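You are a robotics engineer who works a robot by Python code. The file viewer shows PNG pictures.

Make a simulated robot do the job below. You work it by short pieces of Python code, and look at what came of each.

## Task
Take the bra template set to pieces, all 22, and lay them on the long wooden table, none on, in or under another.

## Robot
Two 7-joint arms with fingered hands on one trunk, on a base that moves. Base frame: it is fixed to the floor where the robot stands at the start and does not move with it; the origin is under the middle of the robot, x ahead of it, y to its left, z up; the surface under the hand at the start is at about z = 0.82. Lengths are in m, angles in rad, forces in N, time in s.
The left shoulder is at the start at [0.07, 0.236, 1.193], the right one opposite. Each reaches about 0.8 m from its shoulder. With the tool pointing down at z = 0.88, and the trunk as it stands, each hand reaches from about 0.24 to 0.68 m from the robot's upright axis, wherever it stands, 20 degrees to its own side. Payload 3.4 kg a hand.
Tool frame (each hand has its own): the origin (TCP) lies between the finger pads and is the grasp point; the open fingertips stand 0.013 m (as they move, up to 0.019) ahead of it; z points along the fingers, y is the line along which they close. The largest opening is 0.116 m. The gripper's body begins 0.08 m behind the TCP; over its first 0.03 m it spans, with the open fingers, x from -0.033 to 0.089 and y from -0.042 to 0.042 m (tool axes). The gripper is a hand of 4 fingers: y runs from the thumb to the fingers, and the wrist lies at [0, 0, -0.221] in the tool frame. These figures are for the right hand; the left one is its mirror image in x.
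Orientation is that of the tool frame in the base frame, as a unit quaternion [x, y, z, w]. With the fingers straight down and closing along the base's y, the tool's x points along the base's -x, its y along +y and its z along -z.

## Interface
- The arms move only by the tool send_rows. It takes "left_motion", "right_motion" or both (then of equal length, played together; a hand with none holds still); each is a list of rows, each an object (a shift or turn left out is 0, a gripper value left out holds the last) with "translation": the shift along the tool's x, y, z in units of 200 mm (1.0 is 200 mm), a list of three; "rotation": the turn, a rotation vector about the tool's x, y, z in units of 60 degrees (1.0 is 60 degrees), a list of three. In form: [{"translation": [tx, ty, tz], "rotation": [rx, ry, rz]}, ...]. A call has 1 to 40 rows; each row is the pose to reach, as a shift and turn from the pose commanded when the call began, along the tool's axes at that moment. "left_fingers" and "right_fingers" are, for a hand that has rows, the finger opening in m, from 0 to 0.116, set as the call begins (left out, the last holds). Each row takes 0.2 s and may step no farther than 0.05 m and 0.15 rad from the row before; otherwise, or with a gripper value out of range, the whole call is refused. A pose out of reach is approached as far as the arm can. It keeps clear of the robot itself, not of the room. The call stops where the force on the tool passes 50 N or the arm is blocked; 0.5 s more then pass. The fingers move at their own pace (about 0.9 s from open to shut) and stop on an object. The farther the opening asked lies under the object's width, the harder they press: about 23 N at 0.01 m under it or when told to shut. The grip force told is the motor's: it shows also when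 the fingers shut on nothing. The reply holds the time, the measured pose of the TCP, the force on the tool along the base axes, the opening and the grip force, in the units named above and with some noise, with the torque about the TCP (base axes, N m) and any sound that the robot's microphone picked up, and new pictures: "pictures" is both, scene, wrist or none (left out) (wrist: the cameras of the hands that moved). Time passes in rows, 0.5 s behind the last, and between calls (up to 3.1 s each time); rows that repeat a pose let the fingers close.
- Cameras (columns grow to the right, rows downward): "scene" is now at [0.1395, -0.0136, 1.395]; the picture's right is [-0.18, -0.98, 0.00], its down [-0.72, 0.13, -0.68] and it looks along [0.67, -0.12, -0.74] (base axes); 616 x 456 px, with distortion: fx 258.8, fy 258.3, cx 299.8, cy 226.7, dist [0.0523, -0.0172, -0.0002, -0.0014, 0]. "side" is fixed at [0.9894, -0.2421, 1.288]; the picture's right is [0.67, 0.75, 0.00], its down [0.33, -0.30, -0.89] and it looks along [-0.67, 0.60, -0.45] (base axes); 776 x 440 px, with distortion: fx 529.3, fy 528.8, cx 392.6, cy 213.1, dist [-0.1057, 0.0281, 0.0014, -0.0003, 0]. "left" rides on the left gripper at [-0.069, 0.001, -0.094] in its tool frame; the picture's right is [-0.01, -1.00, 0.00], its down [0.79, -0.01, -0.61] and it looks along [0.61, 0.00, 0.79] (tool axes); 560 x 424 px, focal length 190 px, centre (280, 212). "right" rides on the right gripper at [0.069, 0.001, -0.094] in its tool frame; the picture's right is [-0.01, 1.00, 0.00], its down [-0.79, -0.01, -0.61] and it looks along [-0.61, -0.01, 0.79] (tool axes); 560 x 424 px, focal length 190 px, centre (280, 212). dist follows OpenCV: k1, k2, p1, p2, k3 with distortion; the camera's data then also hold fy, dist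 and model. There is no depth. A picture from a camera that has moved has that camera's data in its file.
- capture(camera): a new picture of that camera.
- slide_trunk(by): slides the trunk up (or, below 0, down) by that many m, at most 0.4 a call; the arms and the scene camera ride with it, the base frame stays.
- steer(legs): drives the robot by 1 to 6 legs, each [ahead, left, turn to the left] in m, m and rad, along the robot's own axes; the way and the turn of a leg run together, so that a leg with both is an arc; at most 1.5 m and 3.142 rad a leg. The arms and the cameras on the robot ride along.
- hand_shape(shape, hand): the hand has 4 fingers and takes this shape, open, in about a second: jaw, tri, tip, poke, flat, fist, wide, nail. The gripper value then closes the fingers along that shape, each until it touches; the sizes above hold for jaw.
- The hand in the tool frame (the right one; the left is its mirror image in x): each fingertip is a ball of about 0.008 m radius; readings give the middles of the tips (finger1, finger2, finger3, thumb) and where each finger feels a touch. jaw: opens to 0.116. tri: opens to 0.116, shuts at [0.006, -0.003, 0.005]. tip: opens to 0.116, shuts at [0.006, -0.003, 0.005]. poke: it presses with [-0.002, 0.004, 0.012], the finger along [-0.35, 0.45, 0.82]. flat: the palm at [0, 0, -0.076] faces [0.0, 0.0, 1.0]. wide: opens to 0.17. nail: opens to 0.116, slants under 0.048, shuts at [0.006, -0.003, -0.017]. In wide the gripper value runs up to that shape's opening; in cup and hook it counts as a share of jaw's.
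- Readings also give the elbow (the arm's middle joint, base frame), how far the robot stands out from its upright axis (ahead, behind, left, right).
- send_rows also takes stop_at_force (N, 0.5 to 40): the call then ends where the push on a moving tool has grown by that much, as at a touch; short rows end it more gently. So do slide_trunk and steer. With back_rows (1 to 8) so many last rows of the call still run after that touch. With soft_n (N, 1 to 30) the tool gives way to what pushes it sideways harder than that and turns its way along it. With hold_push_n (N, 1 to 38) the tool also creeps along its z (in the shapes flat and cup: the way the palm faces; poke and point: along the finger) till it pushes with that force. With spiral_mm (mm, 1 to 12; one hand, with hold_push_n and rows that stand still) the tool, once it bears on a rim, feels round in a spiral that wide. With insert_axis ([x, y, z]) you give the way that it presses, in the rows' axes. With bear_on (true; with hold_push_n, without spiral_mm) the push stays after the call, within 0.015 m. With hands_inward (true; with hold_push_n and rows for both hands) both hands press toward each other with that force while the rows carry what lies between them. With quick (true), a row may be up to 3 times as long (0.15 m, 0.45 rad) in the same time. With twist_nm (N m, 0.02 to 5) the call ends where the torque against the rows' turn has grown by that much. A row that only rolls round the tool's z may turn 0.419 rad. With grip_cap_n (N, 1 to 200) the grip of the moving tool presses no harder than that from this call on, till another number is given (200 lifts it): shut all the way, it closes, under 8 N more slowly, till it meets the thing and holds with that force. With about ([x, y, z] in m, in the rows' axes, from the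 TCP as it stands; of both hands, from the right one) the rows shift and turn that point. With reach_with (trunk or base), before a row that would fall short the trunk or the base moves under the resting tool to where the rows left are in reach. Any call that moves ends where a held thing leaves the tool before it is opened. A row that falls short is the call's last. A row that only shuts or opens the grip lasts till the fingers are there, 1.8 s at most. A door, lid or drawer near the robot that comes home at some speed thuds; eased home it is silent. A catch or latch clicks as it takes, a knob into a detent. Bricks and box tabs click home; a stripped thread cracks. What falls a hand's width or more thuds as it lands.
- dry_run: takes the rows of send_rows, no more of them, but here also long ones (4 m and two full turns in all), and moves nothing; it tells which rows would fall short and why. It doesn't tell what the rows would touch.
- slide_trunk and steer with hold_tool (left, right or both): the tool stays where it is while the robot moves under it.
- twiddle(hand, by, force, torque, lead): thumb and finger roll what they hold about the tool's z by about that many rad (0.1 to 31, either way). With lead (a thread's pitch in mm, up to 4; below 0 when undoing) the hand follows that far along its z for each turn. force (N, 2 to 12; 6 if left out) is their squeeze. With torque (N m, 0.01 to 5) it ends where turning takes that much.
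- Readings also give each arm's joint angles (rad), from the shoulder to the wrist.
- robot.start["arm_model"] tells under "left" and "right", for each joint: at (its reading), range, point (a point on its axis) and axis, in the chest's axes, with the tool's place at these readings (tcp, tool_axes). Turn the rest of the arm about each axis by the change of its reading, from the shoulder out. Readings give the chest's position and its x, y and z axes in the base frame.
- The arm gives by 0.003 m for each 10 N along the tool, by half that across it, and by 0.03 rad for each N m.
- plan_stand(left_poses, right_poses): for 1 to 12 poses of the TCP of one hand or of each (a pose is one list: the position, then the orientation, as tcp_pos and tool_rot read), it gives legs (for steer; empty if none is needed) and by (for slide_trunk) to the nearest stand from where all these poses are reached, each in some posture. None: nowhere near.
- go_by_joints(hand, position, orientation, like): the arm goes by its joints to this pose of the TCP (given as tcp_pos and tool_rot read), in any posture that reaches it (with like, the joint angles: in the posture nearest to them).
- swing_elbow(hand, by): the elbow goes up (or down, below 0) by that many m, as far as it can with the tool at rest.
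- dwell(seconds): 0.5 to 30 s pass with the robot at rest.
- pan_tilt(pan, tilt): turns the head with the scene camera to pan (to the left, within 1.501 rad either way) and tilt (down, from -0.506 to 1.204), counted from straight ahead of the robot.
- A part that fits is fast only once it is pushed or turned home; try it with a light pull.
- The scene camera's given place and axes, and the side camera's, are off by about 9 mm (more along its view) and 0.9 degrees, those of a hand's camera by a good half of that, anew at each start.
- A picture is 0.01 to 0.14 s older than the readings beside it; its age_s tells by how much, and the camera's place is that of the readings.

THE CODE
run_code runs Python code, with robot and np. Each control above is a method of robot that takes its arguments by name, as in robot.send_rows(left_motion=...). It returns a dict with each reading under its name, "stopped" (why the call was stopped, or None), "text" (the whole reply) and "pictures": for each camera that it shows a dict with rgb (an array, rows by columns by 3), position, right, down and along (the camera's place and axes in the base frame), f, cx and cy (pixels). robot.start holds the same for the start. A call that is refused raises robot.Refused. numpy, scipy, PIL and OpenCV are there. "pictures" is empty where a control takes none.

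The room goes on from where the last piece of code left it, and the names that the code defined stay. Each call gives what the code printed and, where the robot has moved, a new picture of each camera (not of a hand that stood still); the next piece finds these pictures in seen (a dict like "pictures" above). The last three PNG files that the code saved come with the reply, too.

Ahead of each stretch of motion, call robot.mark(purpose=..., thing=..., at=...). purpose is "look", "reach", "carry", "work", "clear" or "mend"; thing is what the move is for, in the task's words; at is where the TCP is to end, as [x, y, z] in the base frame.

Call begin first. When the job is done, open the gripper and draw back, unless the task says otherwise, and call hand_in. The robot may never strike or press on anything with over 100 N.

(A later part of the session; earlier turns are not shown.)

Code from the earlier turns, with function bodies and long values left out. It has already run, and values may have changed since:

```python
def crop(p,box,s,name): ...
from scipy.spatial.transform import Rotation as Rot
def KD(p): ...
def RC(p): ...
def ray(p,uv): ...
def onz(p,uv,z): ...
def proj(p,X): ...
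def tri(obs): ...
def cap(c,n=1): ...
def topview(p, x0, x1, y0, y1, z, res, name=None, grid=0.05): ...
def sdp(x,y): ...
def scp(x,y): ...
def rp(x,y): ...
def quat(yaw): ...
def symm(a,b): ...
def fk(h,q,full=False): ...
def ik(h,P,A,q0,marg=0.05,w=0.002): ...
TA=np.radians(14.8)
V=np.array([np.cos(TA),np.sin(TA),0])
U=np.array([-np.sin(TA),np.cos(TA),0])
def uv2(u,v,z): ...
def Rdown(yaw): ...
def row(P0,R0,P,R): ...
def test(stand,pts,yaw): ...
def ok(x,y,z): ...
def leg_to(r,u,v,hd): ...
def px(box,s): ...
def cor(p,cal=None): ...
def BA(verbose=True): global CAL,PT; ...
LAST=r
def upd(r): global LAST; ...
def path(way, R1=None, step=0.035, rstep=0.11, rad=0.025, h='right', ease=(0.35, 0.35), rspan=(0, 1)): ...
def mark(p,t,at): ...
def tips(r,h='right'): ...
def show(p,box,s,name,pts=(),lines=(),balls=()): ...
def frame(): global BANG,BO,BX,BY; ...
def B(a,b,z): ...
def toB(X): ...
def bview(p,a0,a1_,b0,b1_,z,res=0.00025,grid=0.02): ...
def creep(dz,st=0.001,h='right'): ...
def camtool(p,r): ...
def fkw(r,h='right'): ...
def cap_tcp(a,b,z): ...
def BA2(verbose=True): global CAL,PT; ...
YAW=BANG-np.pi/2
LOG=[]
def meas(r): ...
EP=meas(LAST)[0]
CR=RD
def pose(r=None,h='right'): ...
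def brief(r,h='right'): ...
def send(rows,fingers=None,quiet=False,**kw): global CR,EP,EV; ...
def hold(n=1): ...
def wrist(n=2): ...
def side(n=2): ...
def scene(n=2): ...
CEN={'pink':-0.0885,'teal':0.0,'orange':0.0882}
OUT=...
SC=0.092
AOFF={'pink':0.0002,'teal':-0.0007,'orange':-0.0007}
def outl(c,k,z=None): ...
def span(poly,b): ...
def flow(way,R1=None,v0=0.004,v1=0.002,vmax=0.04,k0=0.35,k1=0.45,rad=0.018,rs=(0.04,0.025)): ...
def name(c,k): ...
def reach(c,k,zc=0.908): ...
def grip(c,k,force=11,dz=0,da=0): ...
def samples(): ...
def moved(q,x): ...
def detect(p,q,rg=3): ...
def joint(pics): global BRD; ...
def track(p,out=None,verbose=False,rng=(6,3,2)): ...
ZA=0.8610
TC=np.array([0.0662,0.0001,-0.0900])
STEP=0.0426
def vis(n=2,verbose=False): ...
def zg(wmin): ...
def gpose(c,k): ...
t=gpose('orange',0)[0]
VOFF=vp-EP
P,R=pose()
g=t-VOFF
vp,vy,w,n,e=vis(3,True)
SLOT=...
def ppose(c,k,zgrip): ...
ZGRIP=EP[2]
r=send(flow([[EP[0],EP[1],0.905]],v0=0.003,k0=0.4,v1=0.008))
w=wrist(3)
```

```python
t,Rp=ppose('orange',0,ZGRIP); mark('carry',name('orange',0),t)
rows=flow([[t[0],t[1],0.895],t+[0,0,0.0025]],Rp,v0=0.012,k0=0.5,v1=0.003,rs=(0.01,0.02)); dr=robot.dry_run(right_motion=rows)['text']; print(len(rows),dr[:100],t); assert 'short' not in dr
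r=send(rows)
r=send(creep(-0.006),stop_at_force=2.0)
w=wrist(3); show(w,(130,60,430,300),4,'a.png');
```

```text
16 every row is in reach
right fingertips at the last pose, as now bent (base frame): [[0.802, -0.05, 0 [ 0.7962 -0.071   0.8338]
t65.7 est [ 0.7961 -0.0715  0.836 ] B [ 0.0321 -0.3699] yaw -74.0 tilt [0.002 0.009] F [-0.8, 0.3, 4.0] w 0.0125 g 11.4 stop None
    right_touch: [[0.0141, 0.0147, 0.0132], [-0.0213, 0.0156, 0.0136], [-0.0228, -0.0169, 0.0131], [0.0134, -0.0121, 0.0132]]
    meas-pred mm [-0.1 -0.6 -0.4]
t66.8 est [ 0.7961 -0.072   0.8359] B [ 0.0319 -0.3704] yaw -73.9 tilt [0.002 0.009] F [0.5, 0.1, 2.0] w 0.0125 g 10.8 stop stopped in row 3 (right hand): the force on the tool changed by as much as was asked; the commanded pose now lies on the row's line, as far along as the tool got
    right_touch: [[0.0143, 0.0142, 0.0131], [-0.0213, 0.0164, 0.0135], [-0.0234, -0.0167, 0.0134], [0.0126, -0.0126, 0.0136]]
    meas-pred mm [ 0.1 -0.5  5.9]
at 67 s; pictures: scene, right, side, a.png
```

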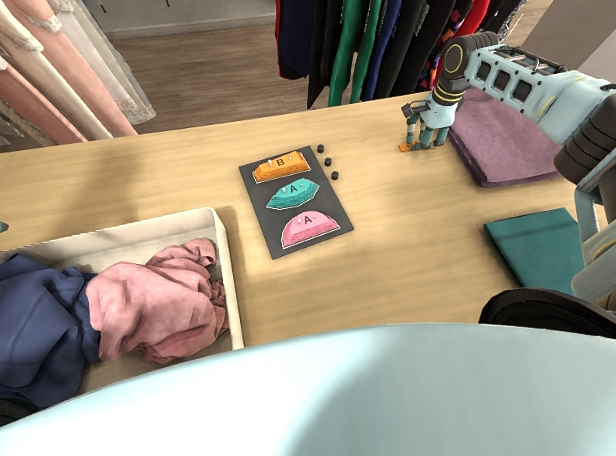

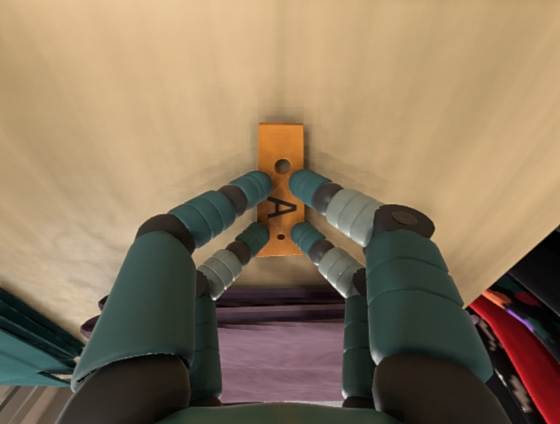

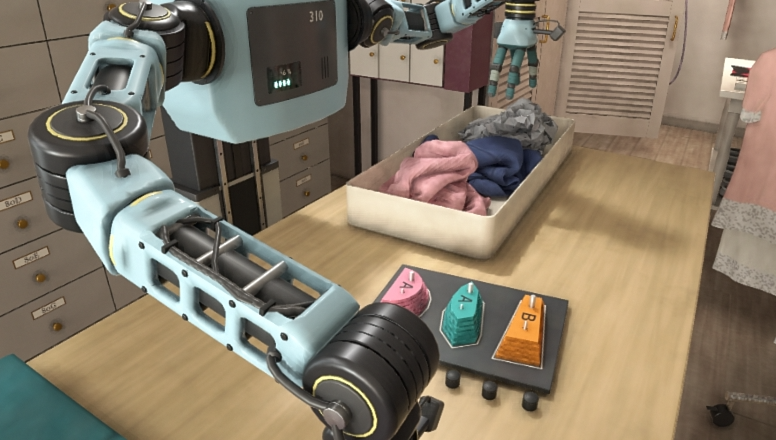

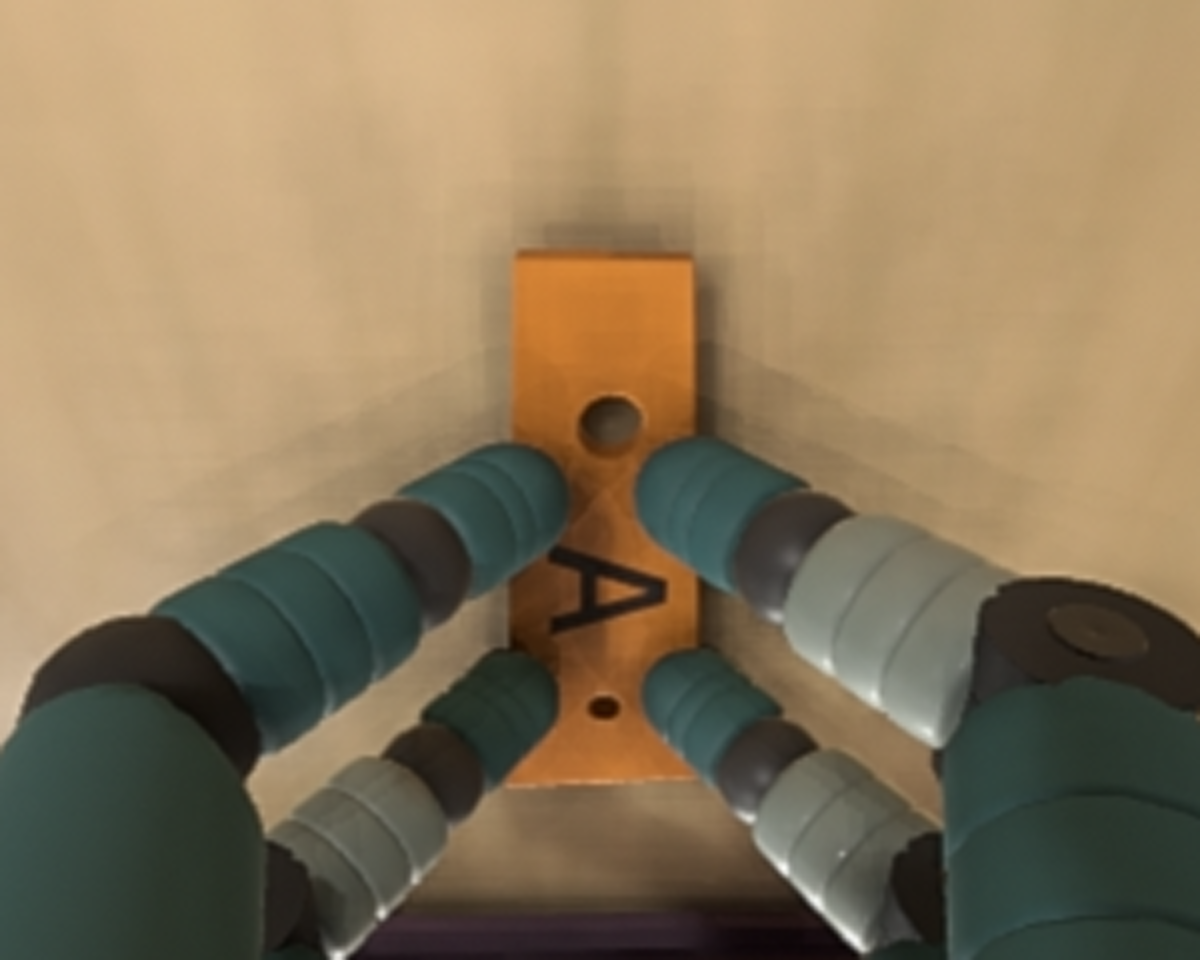

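```python
import re
STEP=0.040; DONE=[]
def opening(c,k): return max(gpose(c,k)[3:])-0.005
def release(c,k,nxt=None):
    mark('clear',name(c,k),EP); o=opening(c,k)
    if nxt and 0<opening(*nxt)-o<0.005: o=opening(*nxt)
    r=send(hold(1),o,quiet=True); DONE.append((c,k)); print('released',c,k,'F',r['right_ft_force'],'w',r['right_width'],r.get('right_touch'))
def reach(c,k,zc=0.908):
    global VOFF,VERR
    t,d,m,w1,w2=gpose(c,k); P,R=pose(); g=t-VOFF; mark('reach',name(c,k),g)
    rows=flow([[P[0],P[1],zc-0.008],[g[0],g[1],zc+0.004],g],Rdown(YAW+d),v0=0.008,k0=0.5,v1=0.003,rs=(0.02,0.025))
    dr=robot.dry_run(right_motion=rows)['text']; assert 'short' not in dr,dr
    r=send(rows,opening(c,k),quiet=True); assert not r['stopped'],r['stopped']
    vp,vy,p,n,e=vis(2); VERR=vp-t; VOFF=0.5*VOFF+0.5*(vp-EP)
    print('reach',c,k,len(rows),'rows; err mm',((toB(vp)-toB(t))*1000).round(1),'yaw err %.1f'%np.degrees(vy-YAW-d),'n',n,'res %.2f'%e,'F',r['right_ft_force'],'touch',r.get('right_touch'),'voff',(VOFF*1000).round(1))
    assert n>60 and e<0.25
    return p
def touches(r):
    m=re.search(r'right_touch: (.*)',r['text'])
    return [None]*4 if not m else eval(re.sub(r'(?<=[\[ ])-(?=[,\]])','None',m.group(1)))
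def grip(c,k,force=11):
    global ZGRIP,GT
    t,d,m,w1,w2=gpose(c,k); P,R=pose(); e=VERR.copy(); e-=BY*(e@BY)*(abs(e@BY)<0.002)
    if abs(e[2])>0.0009 or abs(e@BX)>0.0015:
        send([row(P,R,P-e,R)],quiet=True); rows=hold(1); print('   trimmed',(e*1000).round(1))
    else: rows=[row(P,R,P-e,R)]
    r=send(rows,0.0,grip_cap_n=force,quiet=True); T=touches(r); GT=T
    vp,vy,p,n,e=vis(2); ZGRIP=vp[2]
    print('grip',c,k,'expect %.4f %.4f'%(w1,w2),'touch',T,'g',r['right_grasp_force'],'w',r['right_width'],'F',r['right_ft_force'],'err',((toB(vp)-toB(t))*1000).round(1))
    assert all(x is not None for x in T),'not all nails touch'
    assert abs(T[0][1]-T[3][1]-w1)<0.0028 and abs(T[1][1]-T[2][1]-w2)<0.0028,'width'
    return p
p=None
release('orange',0,('orange',1)); p1=reach('orange',1); p2=grip('orange',1)
show(p2,(200,90,370,280),5,'a.png',lines=[outl('orange',1)]);
```

```text
released orange 0 F [0.0, 1.4, 0.9] w 0.0312 None
reach orange 1 17 rows; err mm [0.1 2.1 1.9] yaw err -0.5 n 133 res 0.12 F [0.3, -0.4, -0.3] touch None voff [0.7 0.3 0.3]
   trimmed [-0.8  1.9  1.9]
grip orange 1 expect 0.0294 0.0357 touch [[0.0192, 0.0136, 0.0123], None, None, None] g 0.0 w 0.0225 F [0.3, 0.6, 1.3] err [ 0.7 -0.2  1.4]
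Traceback (most recent call last):
  File "code45", line 35, in <module>
    release('orange',0,('orange',1)); p1=reach('orange',1); p2=grip('orange',1)
                                                               ~~~~^^^^^^^^^^^^
  File "code45", line 31, in grip
    assert all(x is not None for x in T),'not all nails touch'
           ~~~^^^^^^^^^^^^^^^^^^^^^^^^^^
AssertionError: not all nails touch
at 75 s; pictures: scene, right, side
```

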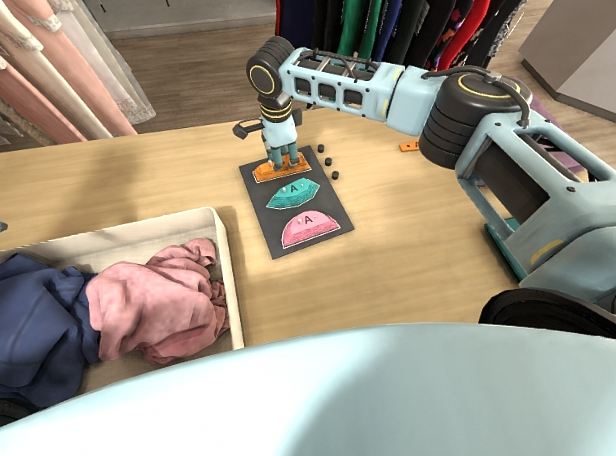

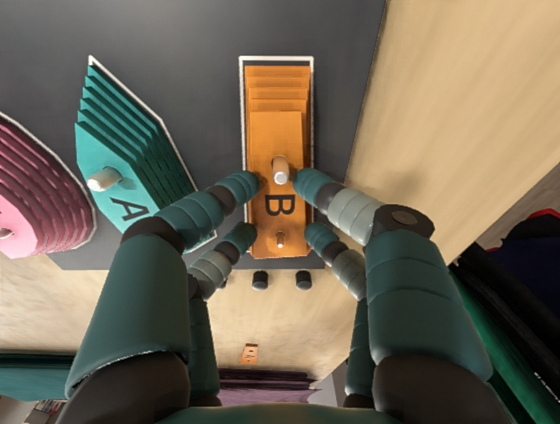

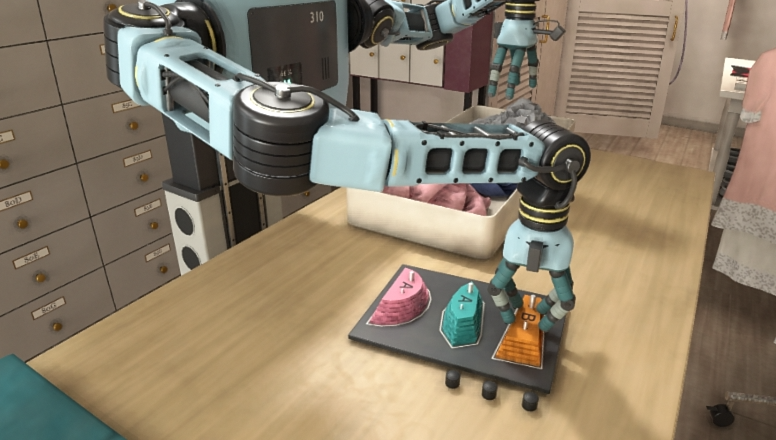

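```python
for L in LOG[-4:]:
    r=L['r']; print(r['time'],r['stopped'],L['d']*1000,L['m'],r['right_width'],r['right_grasp_force'],r['right_ft_force'],r['right_fingertips'],r['chest position'])
print(LAST['text'])
vp,vy,w,n,e=vis(3,True); print(toB(vp),toB(gpose('orange',1)[0]),EP)
show(w,(200,90,370,280),5,'a.png',lines=[outl('orange',1)]); show(side(3),(470,250,600,390),7,'b.png');
```

```text
68.3 None [0. 0. 0.] [ 0.7964 -0.0721  0.8349] 0.0312 0.1 [0.0, 1.4, 0.9] [[0.019, 0.0239, 0.0044], [-0.0193, 0.0235, 0.0034], [-0.0199, -0.0236, 0.0056], [0.0176, -0.0237, 0.0053]] [0.1481, 0.1933, 1.1929]
72.6 None [-108.6973  358.9544   30.7932] [0.6872 0.288  0.8687] 0.0312 0.0 [0.3, -0.4, -0.3] [[0.019, 0.0239, 0.0044], [-0.0193, 0.0235, 0.0034], [-0.0199, -0.0236, 0.0056], [0.0176, -0.0237, 0.0053]] [0.1475, 0.1951, 1.1908]
73.2 None [ 0.8137 -1.9082 -1.8934] [0.6877 0.2864 0.8666] 0.0312 0.0 [-0.5, -0.1, 0.2] [[0.019, 0.0239, 0.0044], [-0.0193, 0.0235, 0.0034], [-0.0199, -0.0236, 0.0056], [0.0176, -0.0237, 0.0053]] [0.1475, 0.195, 1.1908]
74.5 None [0. 0. 0.] [0.6881 0.2863 0.868 ] 0.0225 0.0 [0.3, 0.6, 1.3] [[0.0189, 0.0143, 0.0049], [-0.0198, 0.0229, 0.0037], [-0.0188, -0.023, 0.0044], [0.0184, -0.0188, 0.0046]] [0.1473, 0.1951, 1.1909]
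time: 74.5
left_tcp_pos: [0.3561, 0.6702, 1.0572]
left_tool_rot: [-0.127, 0.992, -0.001, -0.001]
left_ft_force: [0.5, 0.3, -0.4]
left_mean force: [0.02, 0.1, -0.15]
left_ft_torque: [0.03, -0.01, 0.01]
left_width: 0.1158
left_grasp_force: 0.1
left_shape: jaw
left_fingertips: [[-0.0195, 0.0655, 0.0055], [0.0195, 0.0664, 0.005], [0.0186, -0.0663, 0.0052], [-0.0184, -0.0658, 0.0051]]
left_joint angles: [-0.48, 1.342, 0.895, 2.187, -1.504, 2.016, -1.087]
left_elbow: [0.0799, 0.7016, 1.1459]
right_tcp_pos: [0.6882, 0.2863, 0.8677]
right_tool_rot: [0.526, 0.85, 0.004, -0.001]
right_ft_force: [0.3, 0.6, 1.3]
right_mean force: [-0.01, 0.22, 1.35]
right_ft_torque: [0.08, -0.05, 0.01]
right_width: 0.0225
right_grasp_force: 0.0
right_shape: tip
right_fingertips: [[0.0189, 0.0143, 0.0049], [-0.0198, 0.0229, 0.0037], [-0.0188, -0.023, 0.0044], [0.0184, -0.0188, 0.0046]]
right_touch: [[0.0192, 0.0136, 0.0123], -, -, -]
right_joint angles: [1.333, 0.227, -1.522, 1.117, 1.365, -1.454, 0.691]
right_elbow: [0.5391, 0.0167, 1.1284]
right joints allow a turn about the tool's z of: [2.269, -3.665]
trunk travel left (down, up): [-0.699, 0.241]
robot x, y, heading: [0.1475, 0.1924, 0.259]
stands out: [0.613, 0.263, 0.576, 0.334]
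chest position: [0.1473, 0.1951, 1.1909]
chest axes: [[0.9671, 0.2545, -0.0023], [-0.2545, 0.9671, -0.0014], [0.0019, 0.002, 1.0]]
head pan, tilt: [-0.201, 1.119]
n 143 med 0.09 dpos mm [0.89 0.52 0.14] drot [-0.0006 -0.001  -0.0025]
[ 0.0885 -0.0002  0.868 ] [ 0.0878 -0.      0.8665] [0.688  0.2862 0.8671]
at 75 s; pictures: a.png, b.png
```

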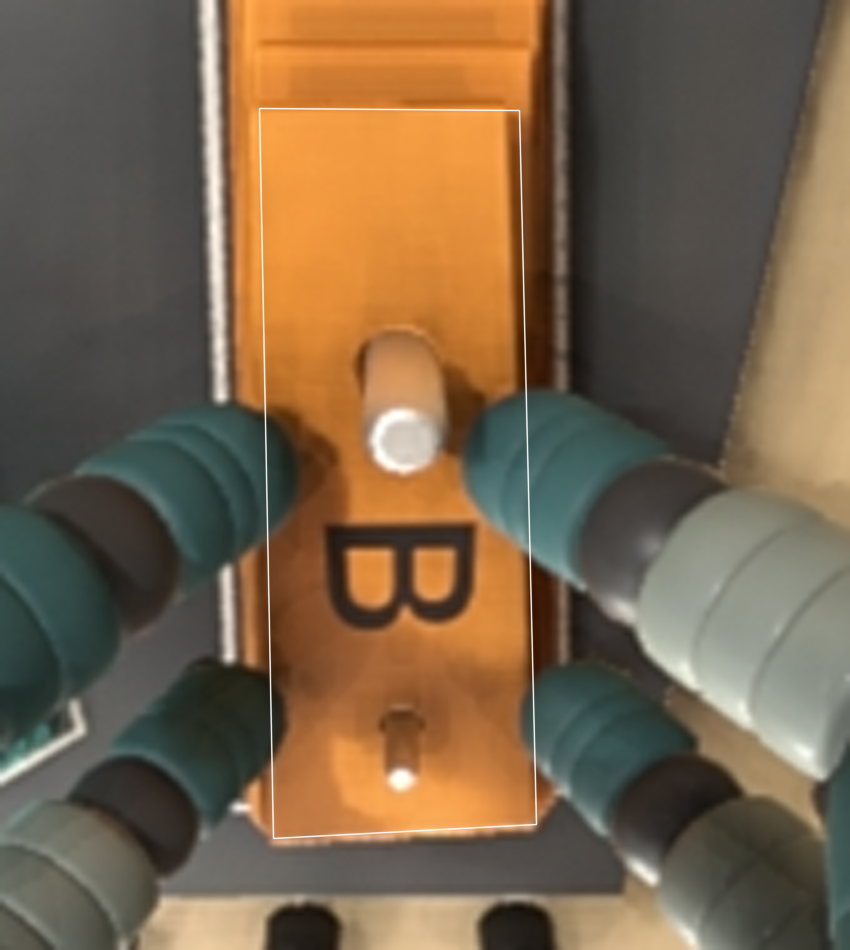

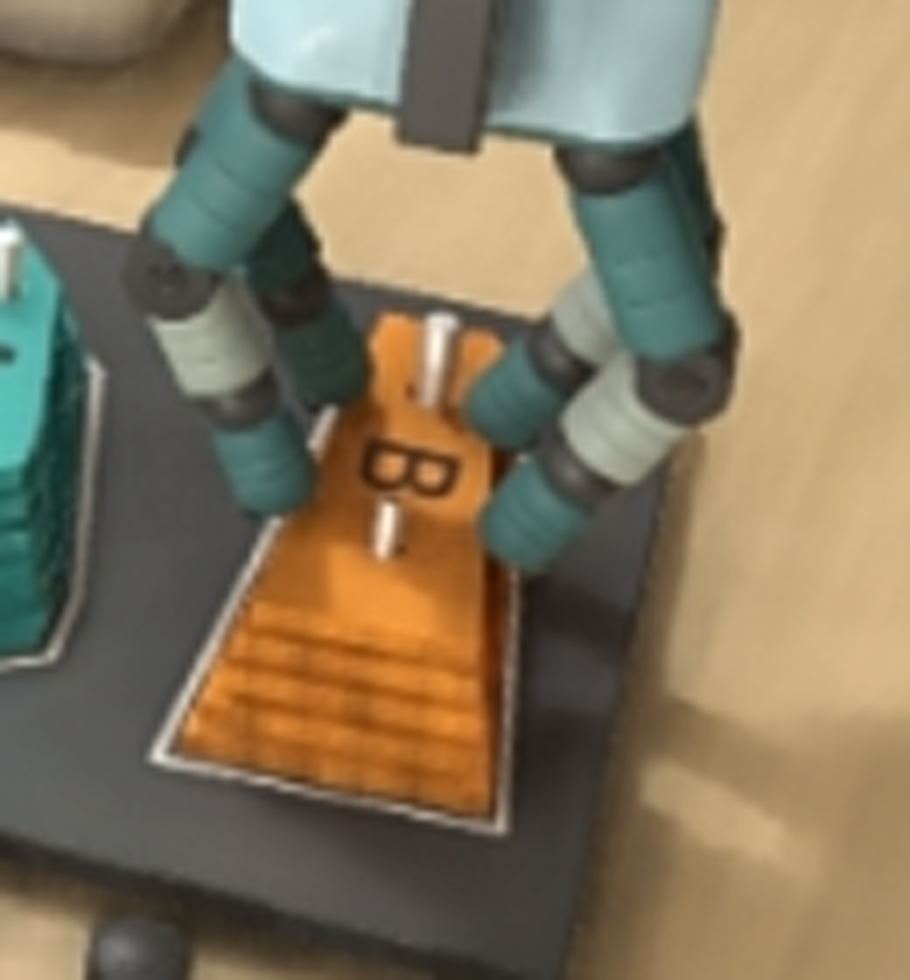

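```python
P,R=pose(); g=P-[0,0,0.0012]-0.0006*BX; mark('mend',name('orange',1),g)
r=send([row(P,R,g,R)]*3,0.0,grip_cap_n=11); print(r['right_fingertips'])
vp,vy,w,n,e=vis(3,True); print(toB(vp),toB(gpose('orange',1)[0]),EP)
show(w,(200,90,370,280),5,'a.png',lines=[outl('orange',1)]);
```

```text
t75.4 est [0.6874 0.2857 0.8663] B [ 0.0864 -0.0005] yaw -63.9 tilt [-0.001  0.006] F [0.3, -0.9, 6.1] w 0.0155 g 10.8 stop None
    right_mean force: [0.61, 0.22, 5.03]
    right_touch: [[0.0214, 0.0019, 0.0028], [-0.0224, 0.0035, 0.0021], [-0.0234, -0.0164, 0.012], -]
    meas-pred mm [-0.  -0.9  1.2]
[[0.018, 0.0039, 0.0022], [-0.0191, 0.0065, 0.0001], [-0.0188, -0.0164, 0.0028], [0.0178, -0.0075, 0.0015]]
n 122 med 0.08 dpos mm [ 0.3  -0.35  0.27] drot [-0.0015 -0.0004 -0.0008]
[ 0.0869 -0.0011  0.8673] [ 0.0878 -0.      0.8665] [0.6874 0.2857 0.8663]
at 76 s; pictures: scene, right, side, a.png
```

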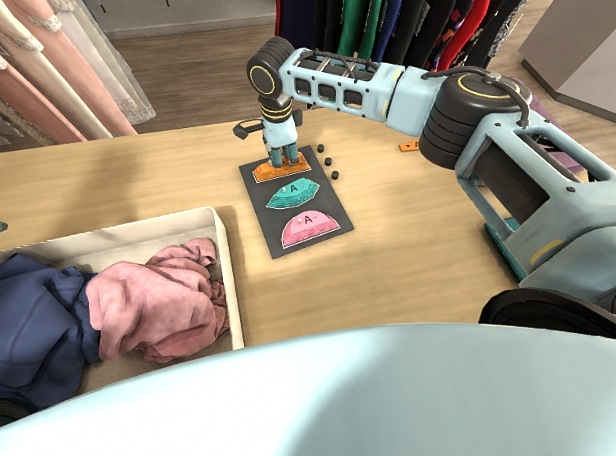

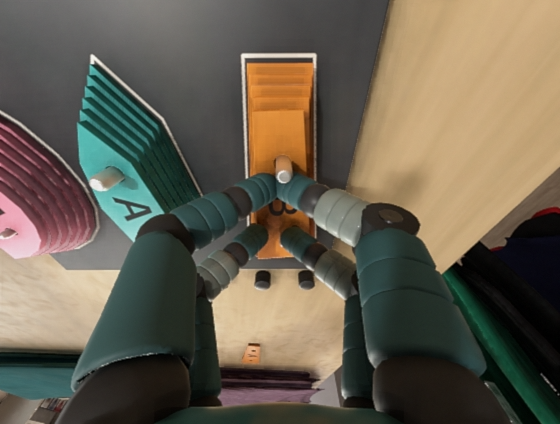

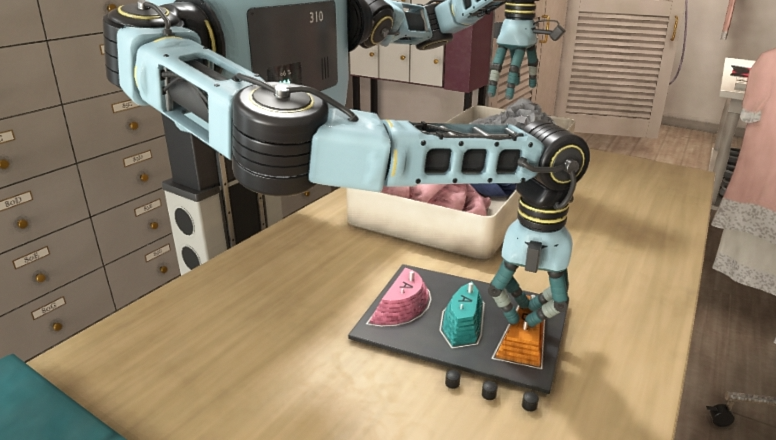

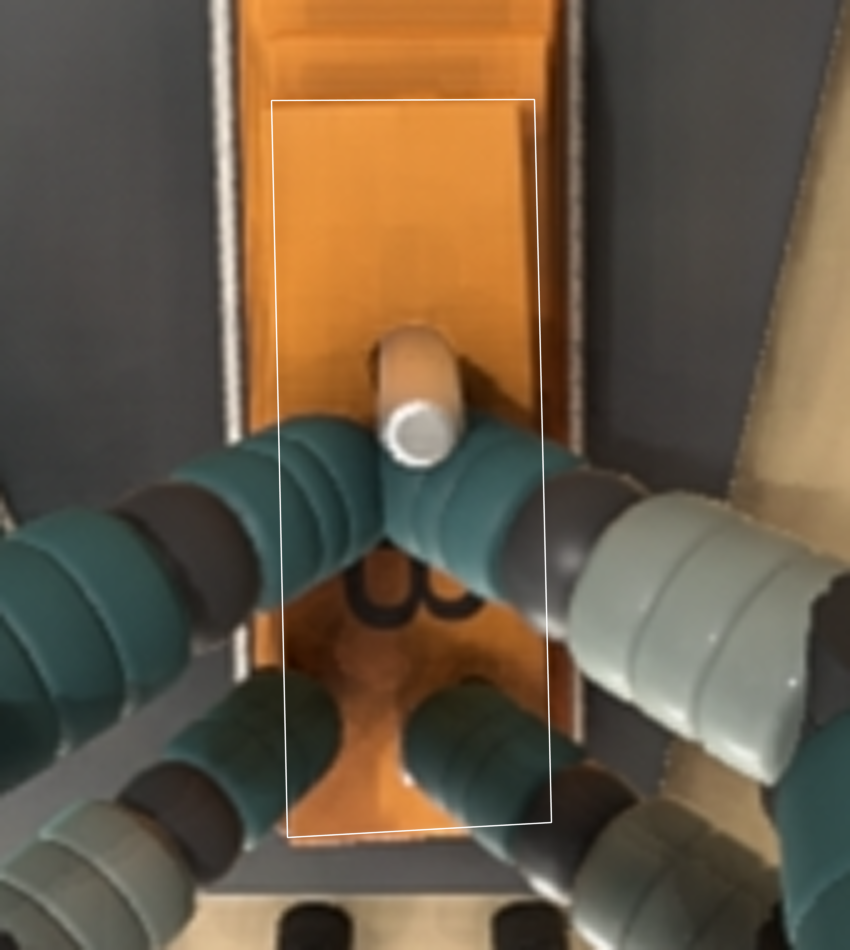

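```python
def zg(wmin): return float(np.interp(wmin,[0.027,0.04],[0.0096,0.0102]))
t=gpose('orange',1)[0]; P,R=pose(); mark('mend',name('orange',1),t-VOFF)
g=P+0.0006*BX+0.0008*BY
r=send([row(P,R,g,R)]*2,0.029)
vp,vy,w,n,e=vis(3,True); VERR=vp-t; print((toB(vp)-toB(t))*1000,r['right_fingertips'])
show(w,(200,90,370,280),5,'a.png',lines=[outl('orange',1)]);
```

```text
t79.0 est [0.6876 0.2868 0.866 ] B [0.087  0.0004] yaw -63.3 tilt [-0.001  0.006] F [-0.1, 0.3, 1.1] w 0.0278 g 0.0 stop None
    right_touch: [-, [-0.0188, 0.0183, 0.0093], [-0.0187, -0.0163, 0.0088], -]
    meas-pred mm [-0.2  0.4 -1. ]
n 131 med 0.12 dpos mm [ 0.29  0.27 -1.01] drot [-0.0027 -0.0013 -0.0013]
[-0.0121  0.3111  0.145 ] [[0.0187, 0.0234, 0.0047], [-0.0192, 0.0243, 0.0053], [-0.0191, -0.0232, 0.0053], [0.0181, -0.023, 0.0045]]
at 79 s; pictures: scene, right, side, a.png
```

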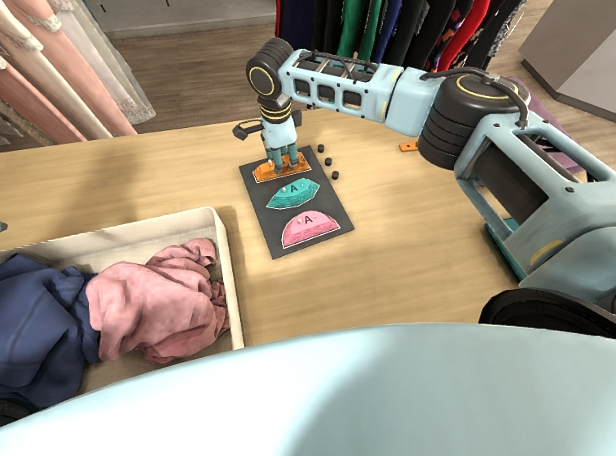

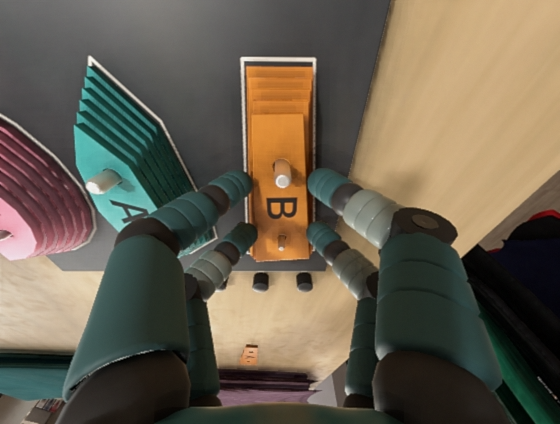

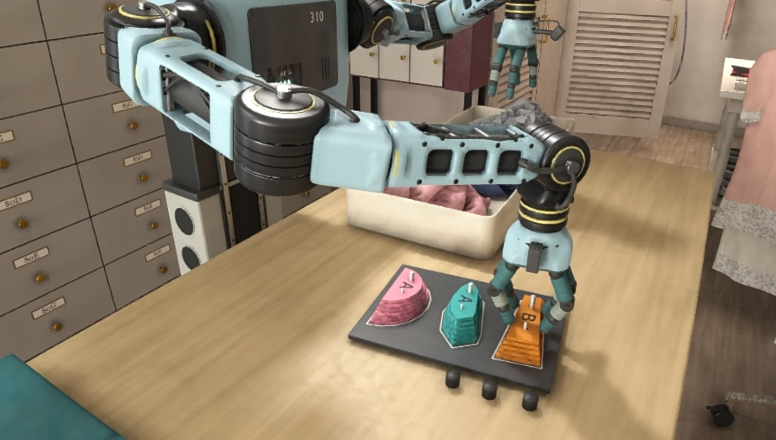

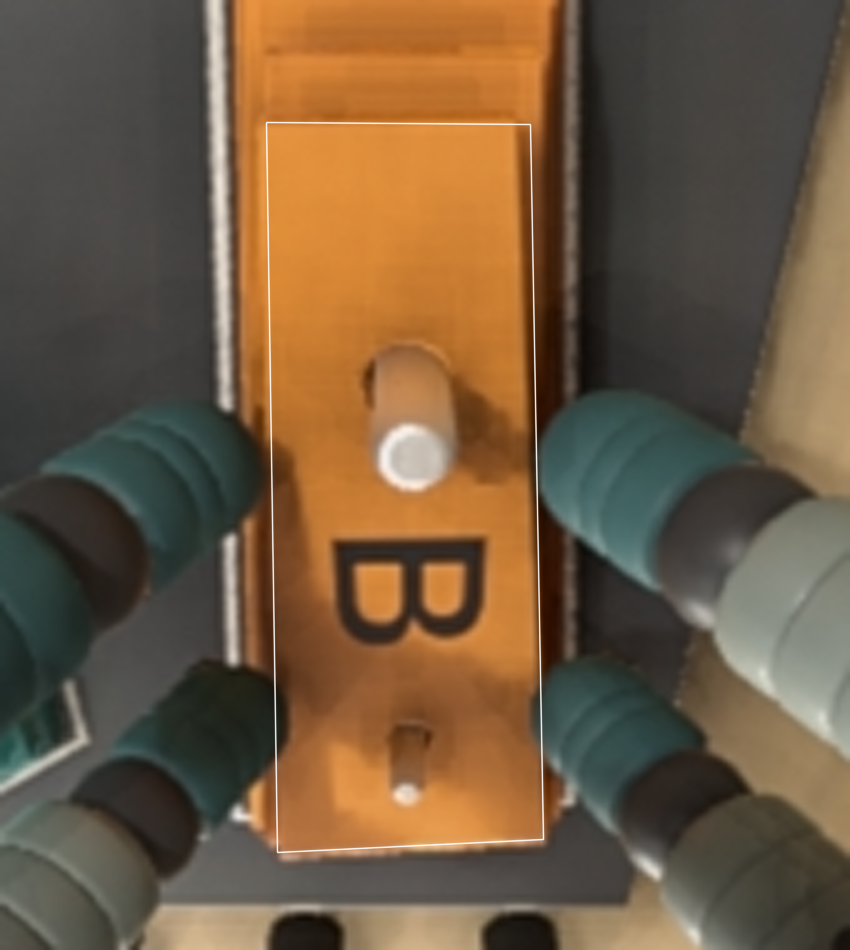

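```python
mark('reach',name('orange',1),EP)
r=send(hold(1),0.0,grip_cap_n=7); print(r['right_fingertips'])
vp,vy,w,n,e=vis(3,True); print((toB(vp)-toB(t))*1000)
show(w,(200,90,370,280),5,'a.png',lines=[outl('orange',1)]); show(side(3),(470,250,600,390),7,'b.png');
```

```text
t80.3 est [0.6874 0.2869 0.8662] B [0.0868 0.0006] yaw -63.3 tilt [-0.002  0.008] F [-0.2, 0.5, 3.0] w 0.0204 g 7.1 stop None
    right_mean force: [-0.25, 0.06, 1.88]
    right_touch: [[0.0148, 0.015, 0.011], [-0.0227, 0.0181, 0.0125], [-0.0232, -0.0185, 0.0121], [0.0146, -0.0154, 0.0116]]
    meas-pred mm [-0.6  0.4  0.6]
[[0.0191, 0.0144, 0.0026], [-0.0198, 0.0173, 0.0031], [-0.0192, -0.0164, 0.0037], [0.0176, -0.014, 0.0042]]
n 134 med 0.09 dpos mm [ 0.3   0.26 -0.33] drot [-0.0004 -0.0015 -0.0021]
[-0.0835  0.6437  0.8735]
at 80 s; pictures: scene, right, side, a.png, b.png
```

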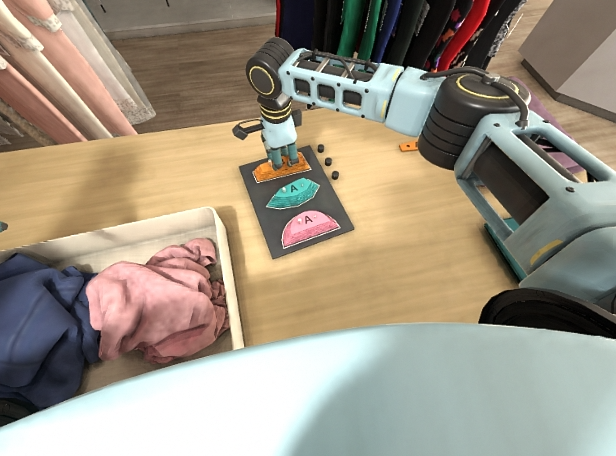

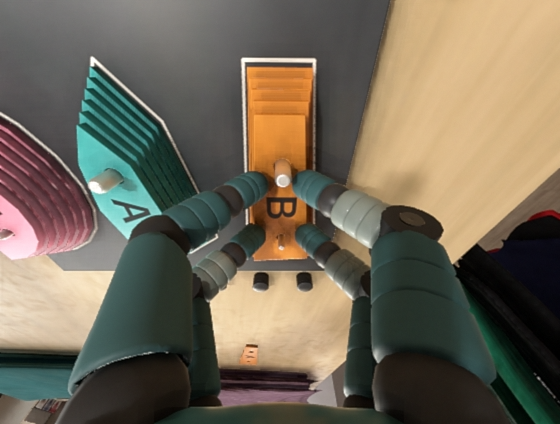

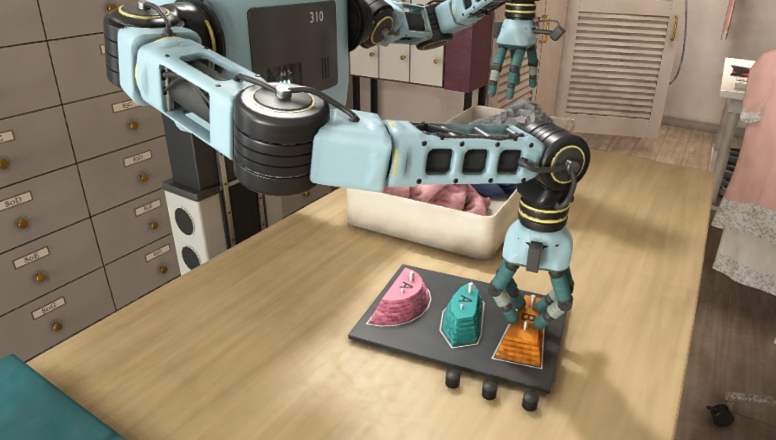

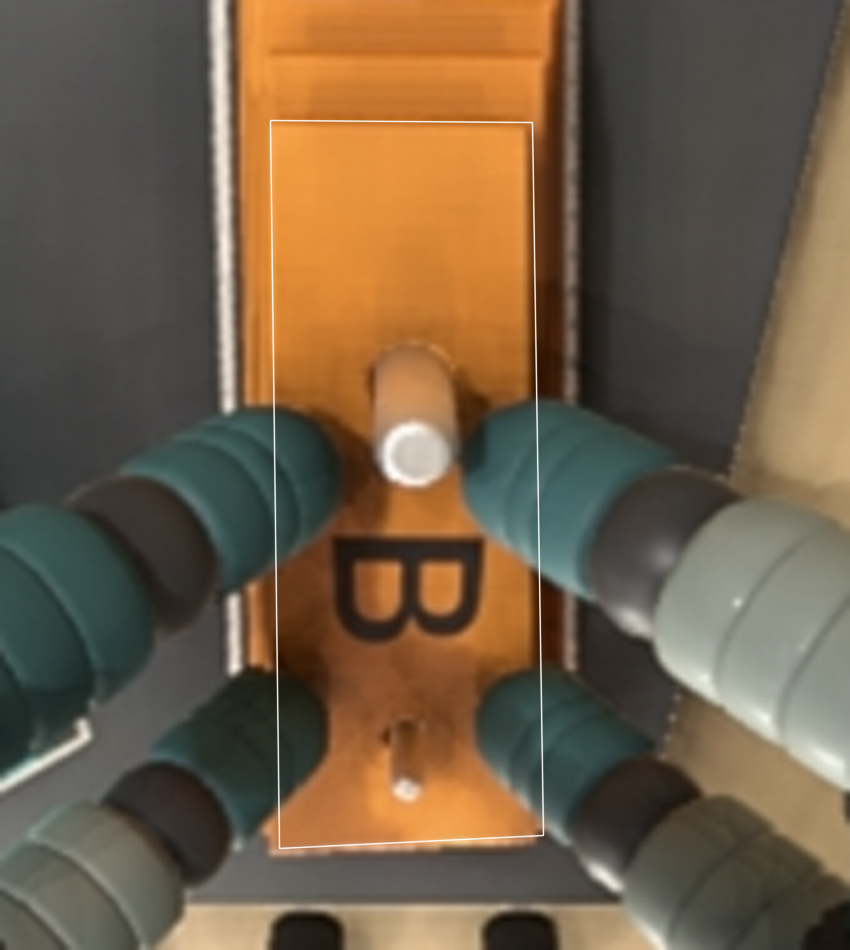

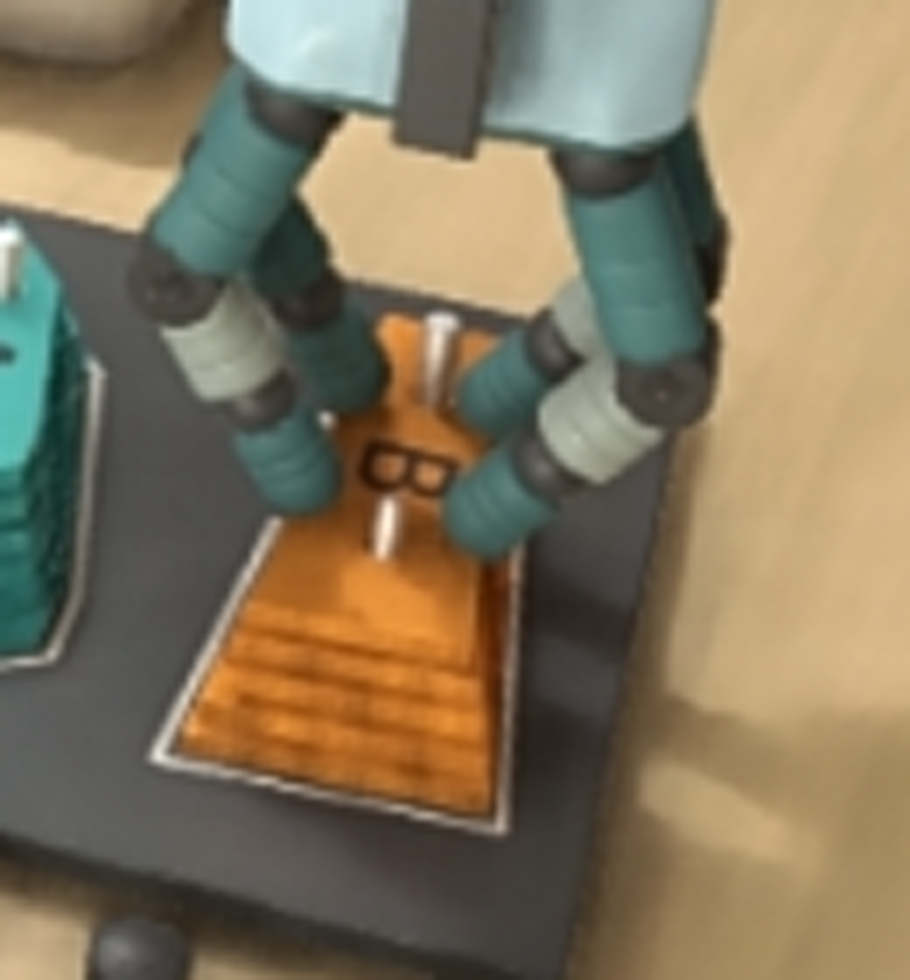

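```python
PZ=0.0
def carry(c,k,ztop=0.922):
    t,Rp=ppose(c,k,ZGRIP); t[2]+=PZ; P,R=pose(); mark('carry',name(c,k),t)
    rows=flow([[P[0],P[1],ztop],[t[0],t[1],0.885],t],Rp,v0=0.003,k0=0.3,v1=0.002,k1=0.5,rad=0.018,rs=(ztop-0.015-P[2],0.025))
    dr=robot.dry_run(right_motion=rows)['text']; assert 'short' not in dr,dr
    r=send(rows,quiet=True); T=touches(r)
    print('carry',c,k,len(rows),'rows; est-target mm',((EP-t)*1000).round(1),'F',r['right_ft_force'],'g',r['right_grasp_force'],'w',r['right_width'],'touch',T,'stop',r['stopped'],re.findall('heard.*',r['text']))
    assert not r['stopped'] and sum(x is not None for x in T)>=3
    return r
ZGRIP=vp[2]
r=carry('orange',1); print(r['right_fingertips'])
w=wrist(2); show(w,(130,60,430,300),3,'a.png');
```

```text
carry orange 1 22 rows; est-target mm [-0.1 -1.2 -1.1] F [0.2, -0.5, 4.4] g 7.1 w 0.0197 touch [[0.0145, 0.0149, 0.0129], [-0.0235, 0.0179, 0.0116], [-0.0233, -0.018, 0.0121], [0.0128, -0.0151, 0.0128]] stop None []
[[0.0191, 0.0144, 0.0026], [-0.0188, 0.016, 0.0028], [-0.0192, -0.0164, 0.0037], [0.0174, -0.0136, 0.0026]]
at 85 s; pictures: scene, right, side, a.png
```

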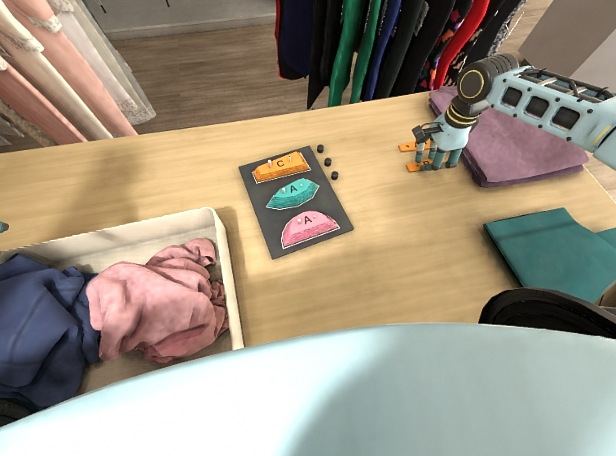

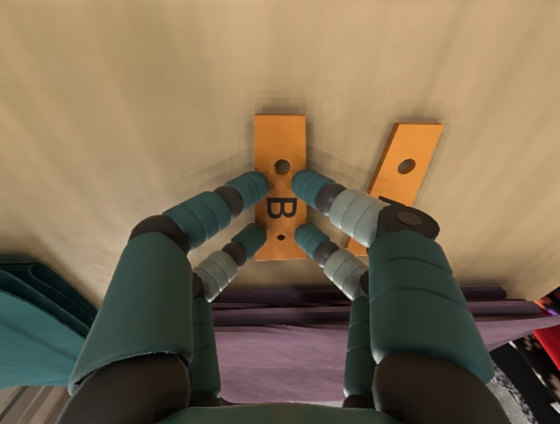

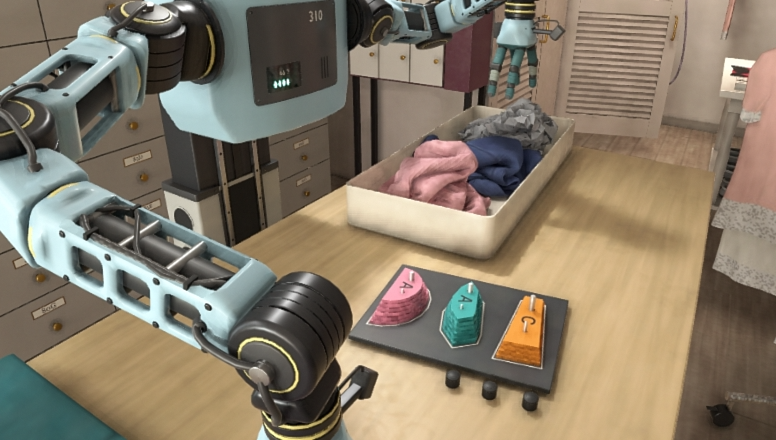

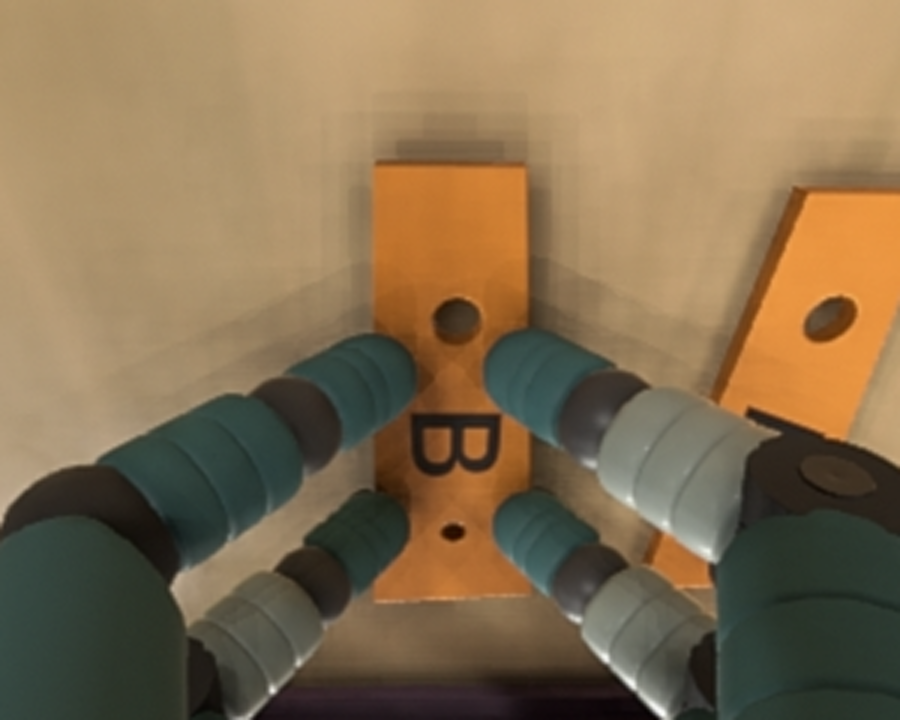

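```python
CR=Rot.from_rotvec([0.0065,0.001,0])*CR
_meas=meas
def meas(r):
    m,parts=_meas(r); f=r.get('right_mean force',r['right_ft_force'])[2]
    return m-[0,0,0.0003*f*(abs(f)>1.2)],parts
EP=EP-[0,0,0.0008]
def grip(c,k,force=7):
    global ZGRIP,GT
    t,d,m,w1,w2=gpose(c,k); P,R=pose(); e=VERR.copy(); e-=BY*(e@BY)*(abs(e@BY)<0.002)
    if e[2]>0.0008 or e[2]<-0.0012 or abs(e@BX)>0.0016:
        send([row(P,R,P-e,R)],quiet=True); rows=hold(1); print('   trimmed',(e*1000).round(1))
    else: rows=hold(1)
    r=send(rows,0.0,grip_cap_n=force,quiet=True); T=touches(r); GT=T
    vp,vy,p,n,e=vis(2); ZGRIP=vp[2]
    print('grip',c,k,'expect %.4f %.4f'%(w1,w2),'touch',T,'g',r['right_grasp_force'],'w',r['right_width'],'F',r['right_ft_force'],'err',((toB(vp)-toB(t))*1000).round(1))
    show(p,(190,80,380,280),4,'g.png',lines=[outl(c,k)])
    assert all(x is not None for x in T),'not all nails touch'
    assert abs(T[0][1]-T[3][1]-w1)<0.003 and abs(T[1][1]-T[2][1]-w2)<0.003,'width'
    return p
VOFF=np.array([0.0005,0.0002,0.0002])
release('orange',1,('orange',2)); p1=reach('orange',2); p2=grip('orange',2); brief(LAST)
```

```text
released orange 1 F [1.3, 0.4, 2.9] w 0.0337 [None, [-0.0214, 0.0294, 0.014], [-0.0223, -0.0287, 0.0141], [0.0156, -0.0268, 0.0141]]
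reach orange 2 18 rows; err mm [ 1.7 -0.1 -0. ] yaw err -0.2 n 124 res 0.11 F [-1.3, 0.1, 1.9] touch [None, None, [-0.0181, -0.0197, 0.0089], None] voff [0.9 0.2 0.4]
   trimmed [ 1.5  0.7 -0. ]
grip orange 2 expect 0.0321 0.0385 touch [[0.0156, 0.0178, 0.0113], [-0.0221, 0.0205, 0.0127], [-0.0227, -0.0192, 0.0118], [0.0156, -0.0155, 0.0114]] g 6.9 w 0.0227 F [0.9, 0.8, 4.4] err [ 0.4 -0.1  1.5]
t92.6 est [0.688  0.2861 0.8609] B [ 0.0871 -0.0004] yaw -63.3 tilt [0.004 0.002] F [0.9, 0.8, 4.4] w 0.0227 g 6.9 stop None
    right_mean force: [0.2, 0.37, 3.12]
    right_touch: [[0.0156, 0.0178, 0.0113], [-0.0221, 0.0205, 0.0127], [-0.0227, -0.0192, 0.0118], [0.0156, -0.0155, 0.0114]]
at 93 s; pictures: scene, right, side, g.png
```

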